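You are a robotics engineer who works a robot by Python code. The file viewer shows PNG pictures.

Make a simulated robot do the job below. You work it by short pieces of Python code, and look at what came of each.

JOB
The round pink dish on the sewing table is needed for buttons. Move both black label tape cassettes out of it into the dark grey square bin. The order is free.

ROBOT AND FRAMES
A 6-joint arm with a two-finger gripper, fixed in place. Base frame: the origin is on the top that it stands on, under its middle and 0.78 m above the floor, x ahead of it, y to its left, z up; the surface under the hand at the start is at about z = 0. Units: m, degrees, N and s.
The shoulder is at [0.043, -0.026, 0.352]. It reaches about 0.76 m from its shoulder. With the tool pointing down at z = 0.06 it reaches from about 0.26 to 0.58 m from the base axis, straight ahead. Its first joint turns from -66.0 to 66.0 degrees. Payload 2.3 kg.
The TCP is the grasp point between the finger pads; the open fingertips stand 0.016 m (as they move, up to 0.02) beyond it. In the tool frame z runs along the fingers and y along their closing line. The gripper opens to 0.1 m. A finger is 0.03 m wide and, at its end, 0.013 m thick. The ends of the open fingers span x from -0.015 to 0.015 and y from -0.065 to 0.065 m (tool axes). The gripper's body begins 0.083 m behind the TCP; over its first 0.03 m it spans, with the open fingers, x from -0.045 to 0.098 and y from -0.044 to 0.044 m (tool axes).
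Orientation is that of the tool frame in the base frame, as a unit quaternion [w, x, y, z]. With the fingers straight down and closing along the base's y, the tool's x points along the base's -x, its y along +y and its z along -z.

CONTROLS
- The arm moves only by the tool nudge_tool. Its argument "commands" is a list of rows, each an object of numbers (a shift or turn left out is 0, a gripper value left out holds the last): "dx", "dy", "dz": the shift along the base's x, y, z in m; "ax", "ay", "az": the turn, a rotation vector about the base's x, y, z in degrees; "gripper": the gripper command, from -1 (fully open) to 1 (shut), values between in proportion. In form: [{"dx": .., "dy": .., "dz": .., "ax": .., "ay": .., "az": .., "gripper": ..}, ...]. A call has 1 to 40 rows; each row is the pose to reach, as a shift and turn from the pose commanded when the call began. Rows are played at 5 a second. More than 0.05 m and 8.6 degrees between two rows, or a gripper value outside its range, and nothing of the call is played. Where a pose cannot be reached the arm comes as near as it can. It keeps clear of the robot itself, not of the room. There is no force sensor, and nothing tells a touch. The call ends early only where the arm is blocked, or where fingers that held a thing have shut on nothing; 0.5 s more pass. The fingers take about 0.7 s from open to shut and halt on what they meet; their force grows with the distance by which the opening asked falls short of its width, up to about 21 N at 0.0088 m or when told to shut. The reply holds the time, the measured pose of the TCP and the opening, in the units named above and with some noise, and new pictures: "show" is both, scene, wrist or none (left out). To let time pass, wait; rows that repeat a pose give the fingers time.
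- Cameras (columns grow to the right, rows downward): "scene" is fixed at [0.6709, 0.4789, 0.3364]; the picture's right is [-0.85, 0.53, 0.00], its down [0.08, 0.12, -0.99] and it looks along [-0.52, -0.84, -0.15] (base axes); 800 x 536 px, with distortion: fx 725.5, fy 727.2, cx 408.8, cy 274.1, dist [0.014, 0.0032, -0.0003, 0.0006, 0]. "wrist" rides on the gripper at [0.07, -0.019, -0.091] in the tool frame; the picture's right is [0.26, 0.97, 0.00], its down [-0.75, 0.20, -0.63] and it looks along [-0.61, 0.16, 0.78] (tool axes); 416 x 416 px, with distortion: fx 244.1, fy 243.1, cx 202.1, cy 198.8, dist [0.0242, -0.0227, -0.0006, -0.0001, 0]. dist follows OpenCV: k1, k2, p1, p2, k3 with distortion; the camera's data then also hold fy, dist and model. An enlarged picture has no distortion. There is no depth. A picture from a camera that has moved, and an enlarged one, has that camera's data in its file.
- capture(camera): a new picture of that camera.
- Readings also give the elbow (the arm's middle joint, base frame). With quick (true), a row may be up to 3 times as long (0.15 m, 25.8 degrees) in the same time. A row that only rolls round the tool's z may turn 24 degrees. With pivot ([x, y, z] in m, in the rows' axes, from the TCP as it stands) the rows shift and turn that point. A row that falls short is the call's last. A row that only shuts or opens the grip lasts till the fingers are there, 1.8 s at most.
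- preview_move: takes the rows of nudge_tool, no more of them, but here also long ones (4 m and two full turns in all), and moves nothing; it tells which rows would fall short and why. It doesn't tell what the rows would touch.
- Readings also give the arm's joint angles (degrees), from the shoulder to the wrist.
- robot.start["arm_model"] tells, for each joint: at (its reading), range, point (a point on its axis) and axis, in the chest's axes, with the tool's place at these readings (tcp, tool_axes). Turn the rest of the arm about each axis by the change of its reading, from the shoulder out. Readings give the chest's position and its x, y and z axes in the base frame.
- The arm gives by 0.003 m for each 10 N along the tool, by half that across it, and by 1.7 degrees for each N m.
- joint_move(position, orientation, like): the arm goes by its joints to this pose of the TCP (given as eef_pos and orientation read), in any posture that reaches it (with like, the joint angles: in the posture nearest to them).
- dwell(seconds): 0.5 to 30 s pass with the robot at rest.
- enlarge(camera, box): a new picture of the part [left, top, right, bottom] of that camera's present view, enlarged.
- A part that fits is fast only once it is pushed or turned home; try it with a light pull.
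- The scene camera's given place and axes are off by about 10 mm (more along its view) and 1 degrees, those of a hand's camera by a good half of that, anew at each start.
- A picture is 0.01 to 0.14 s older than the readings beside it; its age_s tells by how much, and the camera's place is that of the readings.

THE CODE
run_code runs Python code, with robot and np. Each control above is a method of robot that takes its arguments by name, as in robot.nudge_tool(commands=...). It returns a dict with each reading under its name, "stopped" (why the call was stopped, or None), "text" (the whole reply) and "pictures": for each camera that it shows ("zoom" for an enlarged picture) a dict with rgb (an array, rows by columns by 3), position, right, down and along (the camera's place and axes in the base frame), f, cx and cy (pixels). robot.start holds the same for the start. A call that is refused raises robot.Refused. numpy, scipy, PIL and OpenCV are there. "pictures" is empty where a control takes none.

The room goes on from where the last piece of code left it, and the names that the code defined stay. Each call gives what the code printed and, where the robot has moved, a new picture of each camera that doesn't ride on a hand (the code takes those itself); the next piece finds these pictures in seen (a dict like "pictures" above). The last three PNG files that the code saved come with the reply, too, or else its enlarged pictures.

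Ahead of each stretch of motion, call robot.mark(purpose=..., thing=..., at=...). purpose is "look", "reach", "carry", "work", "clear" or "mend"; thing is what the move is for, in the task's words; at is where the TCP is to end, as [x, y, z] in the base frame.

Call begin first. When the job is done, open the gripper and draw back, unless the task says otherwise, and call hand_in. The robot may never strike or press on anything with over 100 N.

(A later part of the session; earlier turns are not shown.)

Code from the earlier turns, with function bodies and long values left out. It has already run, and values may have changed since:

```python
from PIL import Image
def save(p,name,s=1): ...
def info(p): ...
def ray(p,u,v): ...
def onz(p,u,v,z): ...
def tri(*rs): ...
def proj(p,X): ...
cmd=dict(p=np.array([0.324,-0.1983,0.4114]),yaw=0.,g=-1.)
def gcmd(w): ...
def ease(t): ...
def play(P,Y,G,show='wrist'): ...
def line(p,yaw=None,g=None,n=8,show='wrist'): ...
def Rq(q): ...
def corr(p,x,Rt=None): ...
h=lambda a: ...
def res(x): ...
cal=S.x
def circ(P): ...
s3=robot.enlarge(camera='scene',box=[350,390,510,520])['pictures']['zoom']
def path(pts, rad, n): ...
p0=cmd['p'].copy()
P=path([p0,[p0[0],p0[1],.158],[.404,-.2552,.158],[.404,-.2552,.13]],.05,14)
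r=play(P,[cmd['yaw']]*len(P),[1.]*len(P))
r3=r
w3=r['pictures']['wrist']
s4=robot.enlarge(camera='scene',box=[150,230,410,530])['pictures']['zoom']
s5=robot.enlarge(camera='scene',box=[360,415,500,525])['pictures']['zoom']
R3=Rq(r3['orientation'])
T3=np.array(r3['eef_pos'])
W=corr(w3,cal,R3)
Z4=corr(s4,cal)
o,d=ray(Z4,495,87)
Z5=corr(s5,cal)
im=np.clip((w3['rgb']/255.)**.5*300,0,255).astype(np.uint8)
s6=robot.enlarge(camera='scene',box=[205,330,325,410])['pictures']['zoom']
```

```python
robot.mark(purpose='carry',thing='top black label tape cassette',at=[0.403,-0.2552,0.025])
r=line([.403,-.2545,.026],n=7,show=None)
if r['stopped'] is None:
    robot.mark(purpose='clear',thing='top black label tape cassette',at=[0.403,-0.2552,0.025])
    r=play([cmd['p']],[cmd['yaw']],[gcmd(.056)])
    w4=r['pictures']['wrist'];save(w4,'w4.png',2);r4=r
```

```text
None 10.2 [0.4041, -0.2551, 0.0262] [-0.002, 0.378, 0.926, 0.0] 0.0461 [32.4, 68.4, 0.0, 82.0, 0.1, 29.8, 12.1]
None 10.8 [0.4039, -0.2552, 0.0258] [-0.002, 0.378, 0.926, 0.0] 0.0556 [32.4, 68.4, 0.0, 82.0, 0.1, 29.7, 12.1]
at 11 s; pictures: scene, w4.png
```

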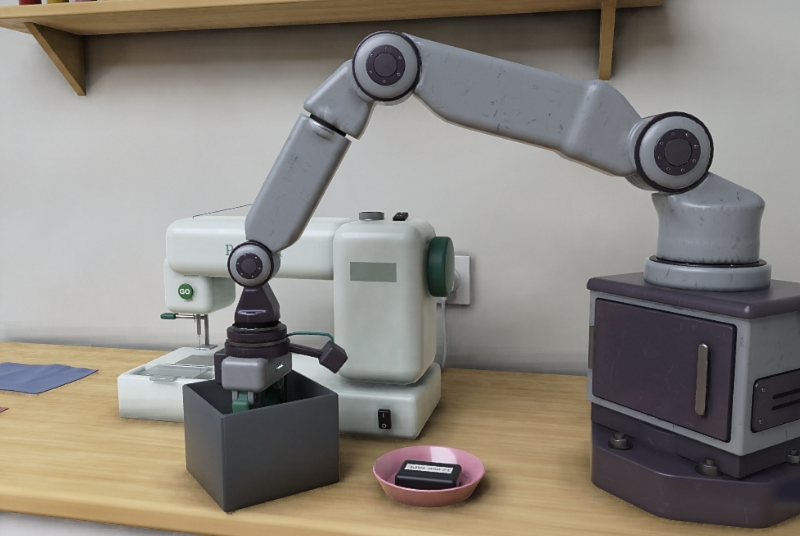

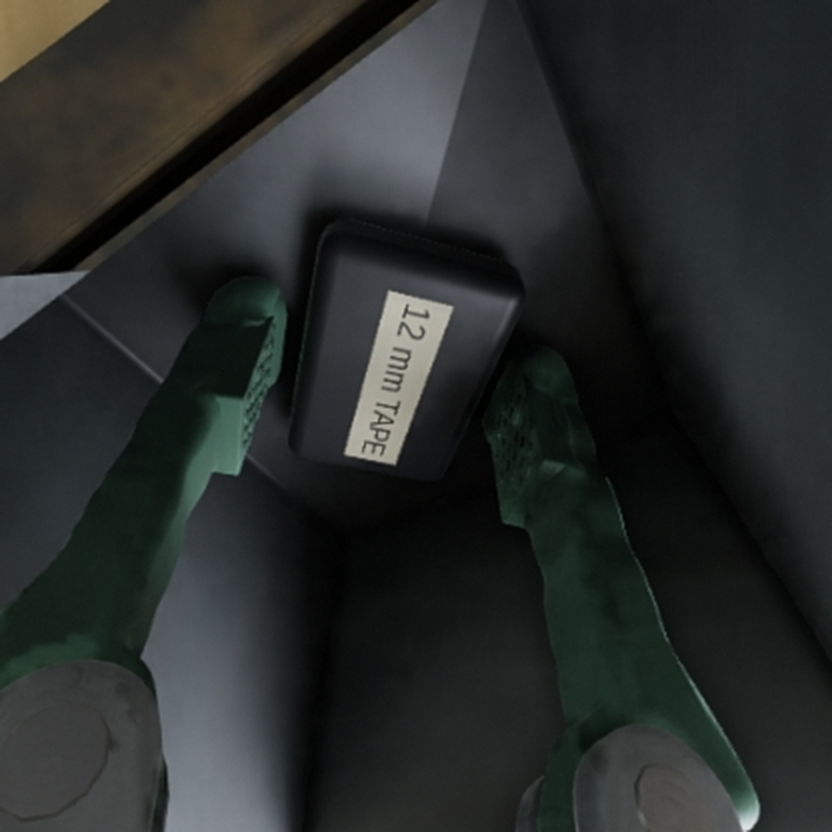

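```python
W=corr(w4,cal,Rq(r4['orientation']))
for z in(.020,.022,.024):
    l=np.array([onz(W,*h(a),z) for a in[(344,456),(389,291),(453,305),(396,465)]]);print(z,l.mean(0),np.linalg.norm(l[0]-l[1]),np.linalg.norm(l[2]-l[3]))
p0=cmd['p'].copy();tg=[.2611,-.1338,.0255]
P=path([p0,[p0[0],p0[1],.15],[tg[0],tg[1],.15],tg],.045,19);print(P)
robot.mark(purpose='reach',thing='second black label tape cassette',at=[0.2611,-0.1341,0.025])
r=play(P,[cmd['yaw']]*len(P),[cmd['g']]*len(P))
r5=r;w5=r['pictures']['wrist'];save(w5,'w5.png',2)
s7=robot.enlarge(camera='scene',box=[360,415,500,525])['pictures']['zoom'];save(s7,'s7.png')
```

```text
0.02 [ 0.4017 -0.2533  0.02  ] 0.0508464768959627 0.0508999987851328
0.022 [ 0.4004 -0.2524  0.022 ] 0.049751502570888194 0.04980387187096955
0.024 [ 0.399  -0.2516  0.024 ] 0.04865652824581361 0.04870774495680629
[[ 0.403  -0.2545  0.0292]
 [ 0.403  -0.2545  0.0384]
 [ 0.403  -0.2545  0.0528]
 [ 0.403  -0.2545  0.0718]
 [ 0.403  -0.2545  0.0947]
 [ 0.4017 -0.2534  0.1206]
 [ 0.3899 -0.2433  0.1435]
 [ 0.3677 -0.2245  0.15  ]
 [ 0.3439 -0.2042  0.15  ]
 [ 0.3198 -0.1837  0.15  ]
 [ 0.296  -0.1635  0.15  ]
 [ 0.2739 -0.1447  0.1432]
 [ 0.2623 -0.1348  0.1201]
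 [ 0.2611 -0.1338  0.0942]
 [ 0.2611 -0.1338  0.0713]
 [ 0.2611 -0.1338  0.0523]
 [ 0.2611 -0.1338  0.0379]
 [ 0.2611 -0.1338  0.0287]
 [ 0.2611 -0.1338  0.0255]]
None 15.1 [0.2623, -0.1338, 0.0263] [-0.002, 0.378, 0.926, 0.0] 0.0556 [27.1, 59.3, 0.0, 132.3, -0.2, -11.4, 17.6]
at 15 s; pictures: scene, w5.png, s7.png
```

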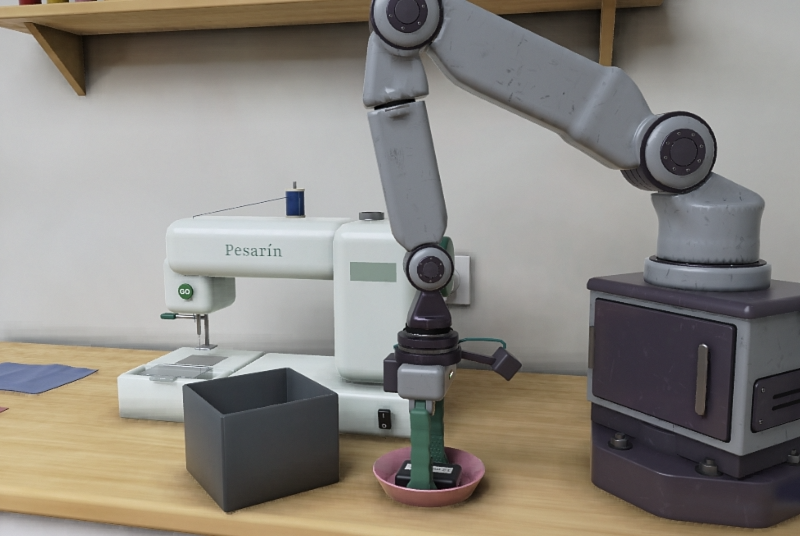

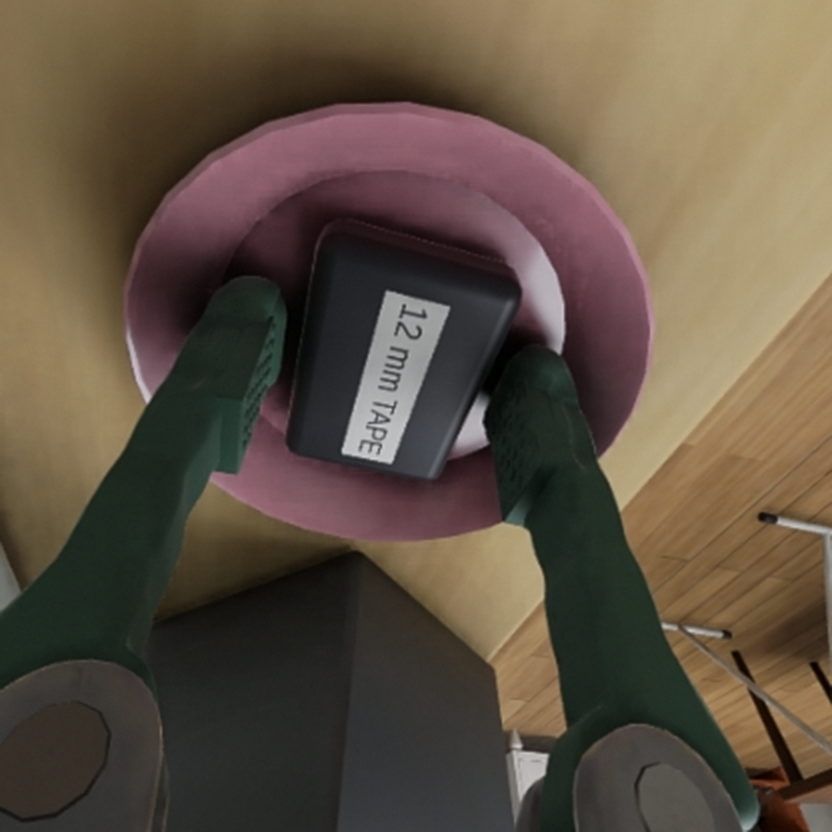

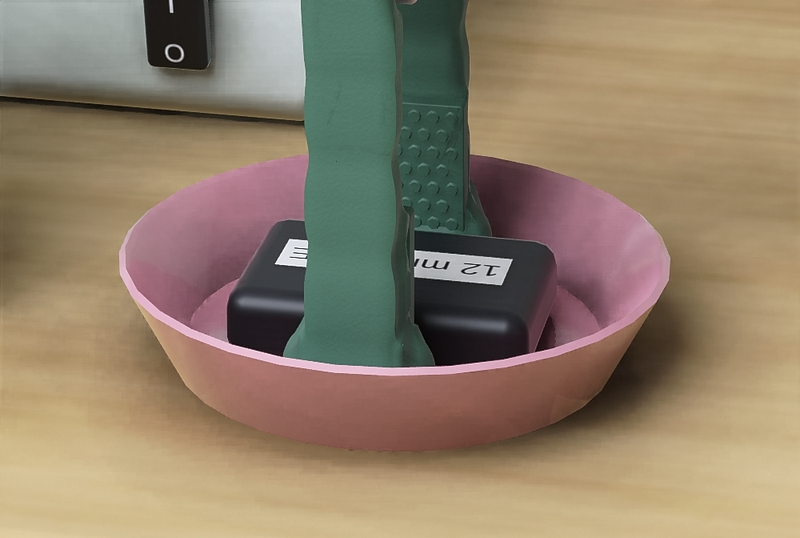

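```python
pg=cmd['p']+[-.0007,-.0004,-.0015]
r=play([pg,pg],[cmd['yaw']]*2,[gcmd(.051),1.])
r6=r;w6=r['pictures']['wrist'];save(w6,'w6.png',2)
s8=robot.enlarge(camera='scene',box=[360,415,500,525])['pictures']['zoom'];save(s8,'s8.png')
```

```text
None 16.5 [0.2614, -0.1346, 0.024] [-0.002, 0.378, 0.926, 0.0] 0.0459 [27.3, 59.5, 0.0, 132.5, -0.2, -11.8, 17.4]
at 17 s; pictures: scene, w6.png, s8.png
```

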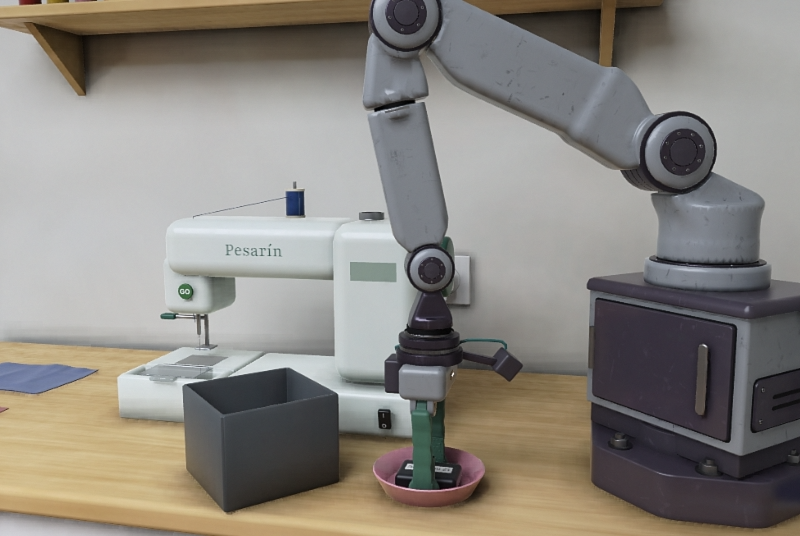

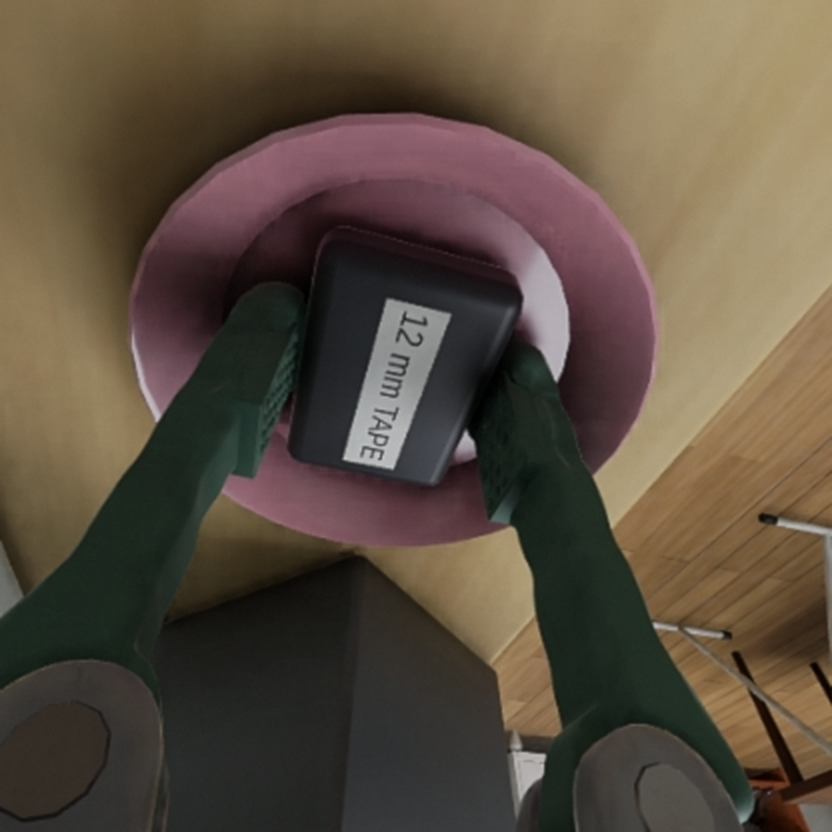

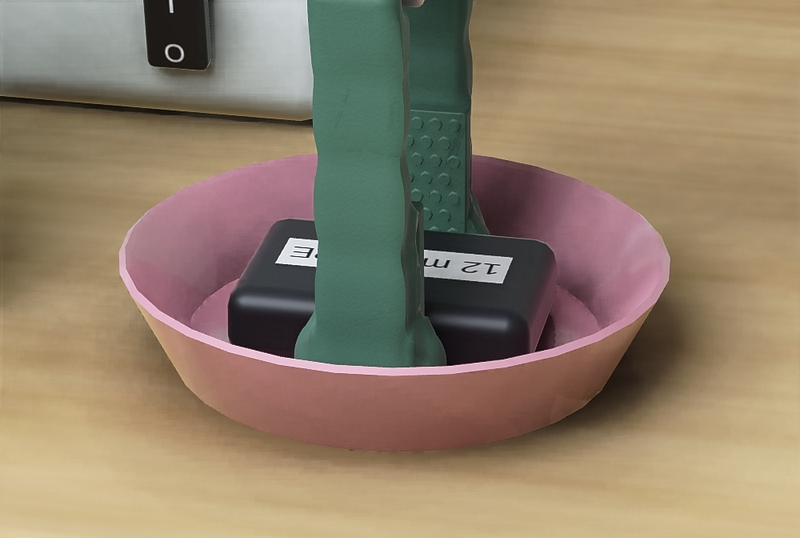

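```python
W=corr(w6,cal,Rq(r6['orientation']))
l=np.array([onz(W,*h(a),.021) for a in[(342,460),(387,298),(451,314),(394,471)]]);off=l.mean(0)-r6['eef_pos'];print(off,np.linalg.norm(l[0]-l[1]))
tg=[.4011-off[0]-.0005,-.2529-off[1]+.0004,.0415];print(tg)
p0=cmd['p'].copy()
P=path([p0,[p0[0],p0[1],.158],[tg[0],tg[1],.158],tg],.045,23)
robot.mark(purpose='carry',thing='second black label tape cassette',at=[float(v) for v in tg])
r=play(P,[cmd['yaw']]*len(P),[1.]*len(P))
r7=r;w7=r['pictures']['wrist'];save(w7,'w7.png',2)
e=robot.enlarge(camera='wrist',box=[120,85,290,255])['pictures']['zoom']
Image.fromarray(np.clip((e['rgb']/255.)**.6*300,0,255).astype(np.uint8)).resize((832,832),Image.LANCZOS).save('w7b.png')
```

```text
[-0.0011  0.0015 -0.003 ] 0.05016063760960618
[np.float64(0.4016656500654291), np.float64(-0.2539529179307015), 0.0415]
None 21.4 [0.4017, -0.2552, 0.0418] [-0.002, 0.378, 0.926, 0.0] 0.0459 [32.3, 65.8, 0.0, 83.6, 0.0, 30.8, 12.2]
at 21 s; pictures: scene, w7.png, w7b.png
```

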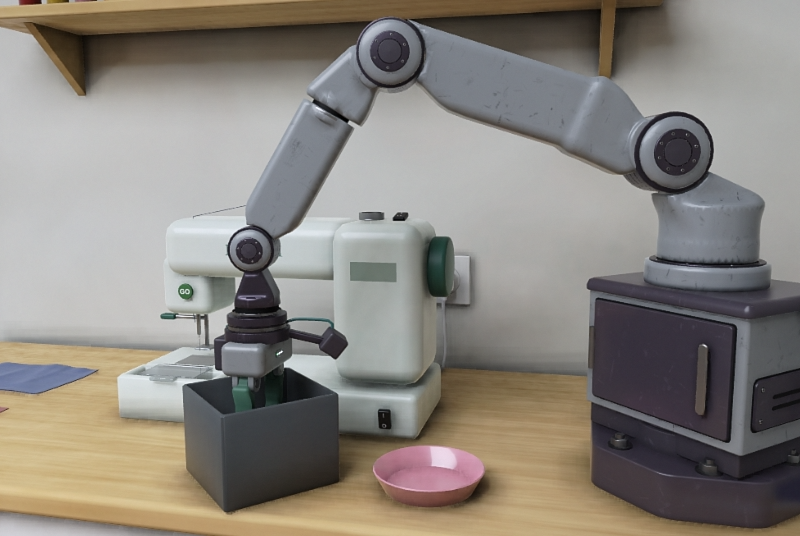

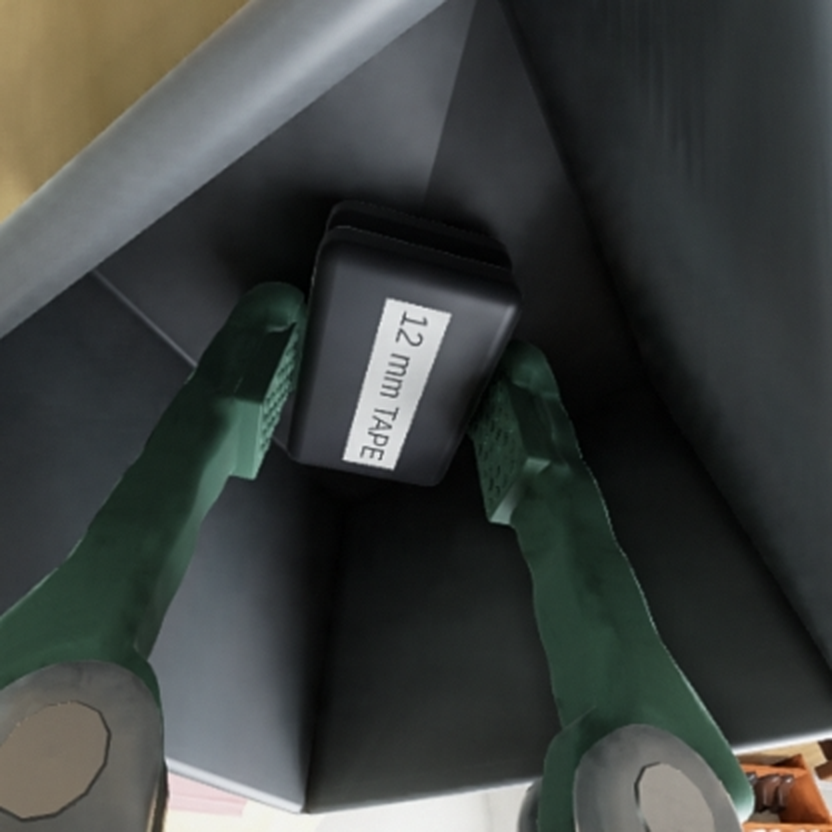

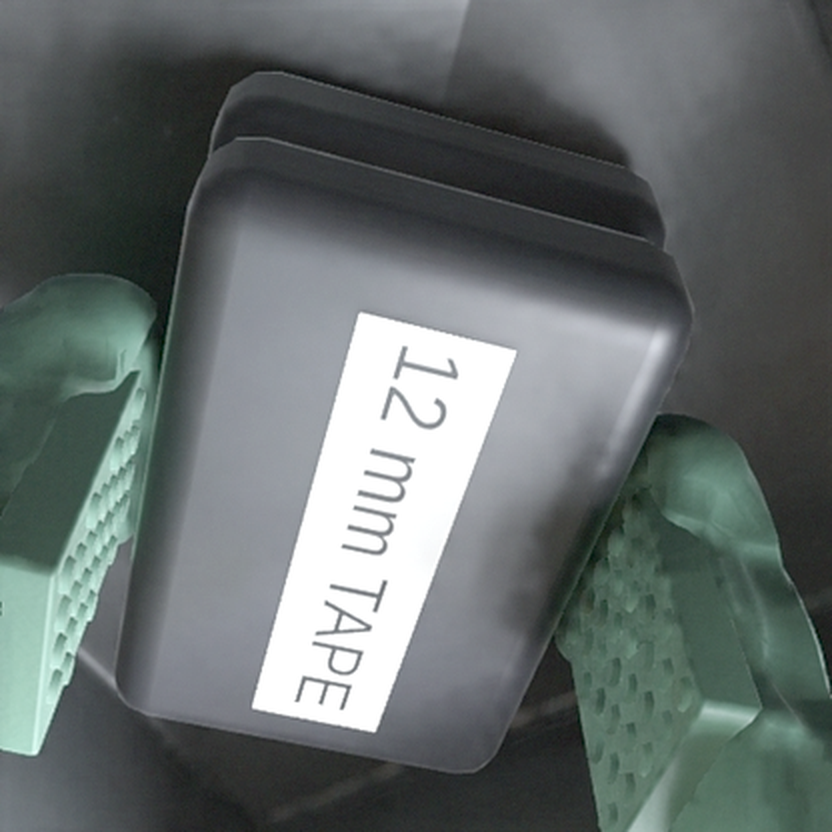

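```python
p0=cmd['p'].copy()
robot.mark(purpose='clear',thing='second black label tape cassette',at=[float(p0[0]),float(p0[1]),0.22])
r=play([p0],[cmd['yaw']],[gcmd(.058)],show=None)
n=9;P=np.array([p0+[0,0,(.22-p0[2])*k] for k in ease(np.arange(1,n+1)/n)])
G=np.interp(P[:,2],[.125,.21],[gcmd(.058),-1])
r=play(P,[cmd['yaw']]*n,G)
w8=r['pictures']['wrist']
Image.fromarray(np.clip((w8['rgb']/255.)**.6*280,0,255).astype(np.uint8)).resize((832,832),Image.LANCZOS).save('w8.png')
s9=robot.enlarge(camera='scene',box=[165,350,360,525])['pictures']['zoom'];save(s9,'s9.png')
s10=robot.enlarge(camera='scene',box=[360,415,500,525])['pictures']['zoom'];save(s10,'s10.png')
```

```text
None 22.0 [0.4018, -0.2551, 0.0418] [-0.002, 0.378, 0.926, 0.0] 0.0576 [32.3, 65.8, 0.0, 83.7, 0.1, 30.7, 12.1]
None 24.3 [0.402, -0.2541, 0.2198] [0.0, 0.379, 0.925, 0.0] 0.0998 [32.2, 41.2, 0.0, 85.9, 0.0, 52.9, 12.3]
at 24 s; pictures: scene, w8.png, s9.png, s10.png
```

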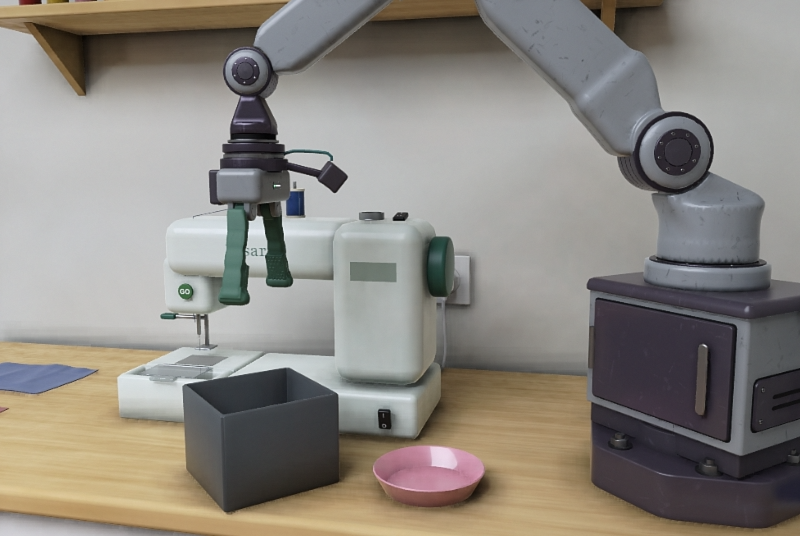

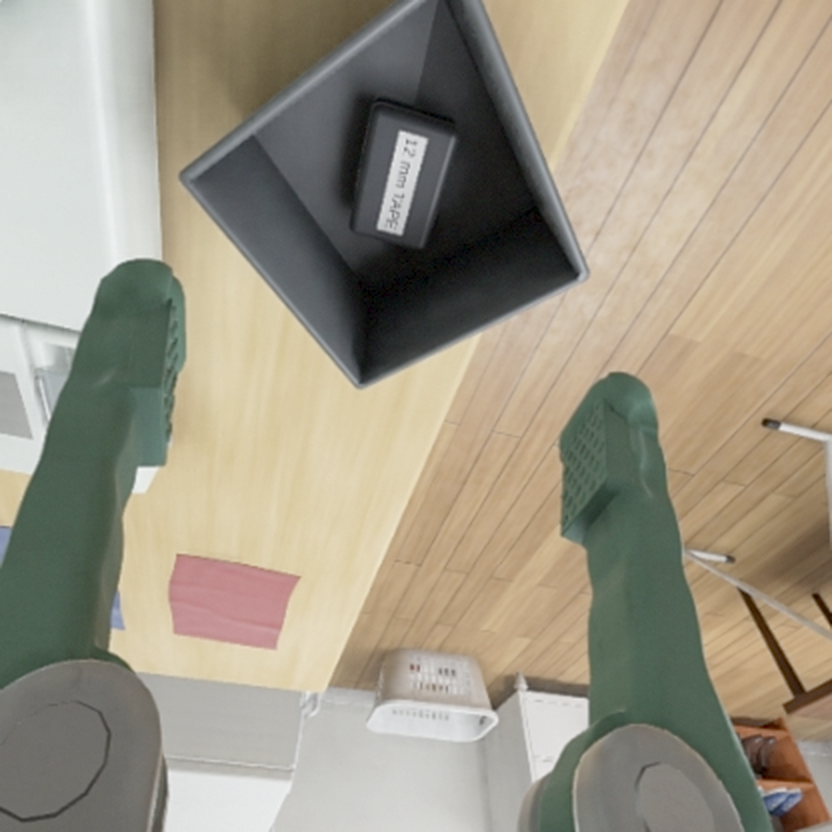

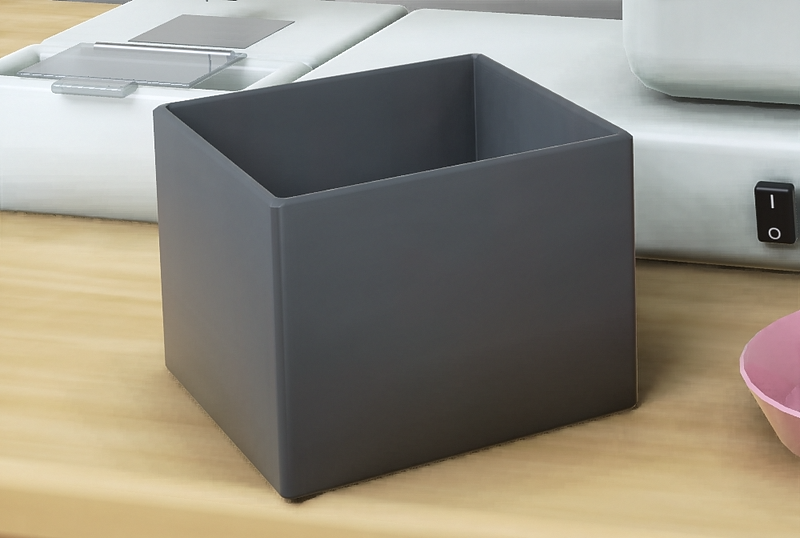

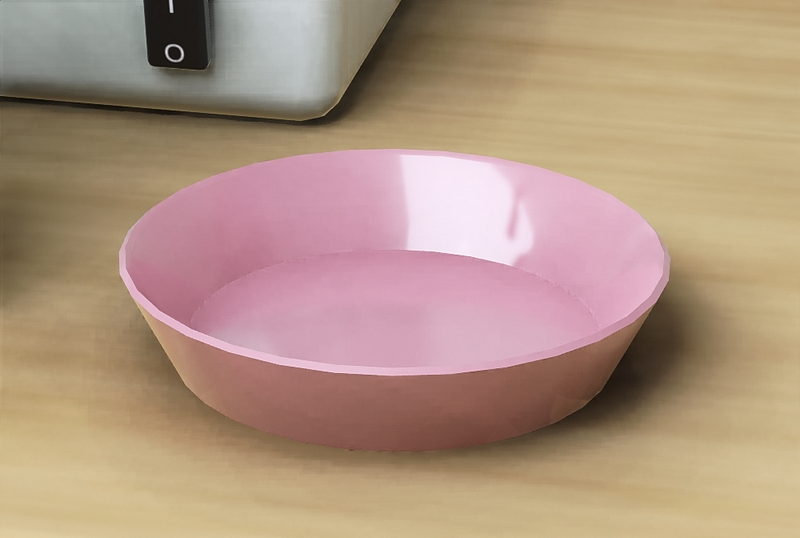

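Request:
hand_in()

```text
Handed in.
```

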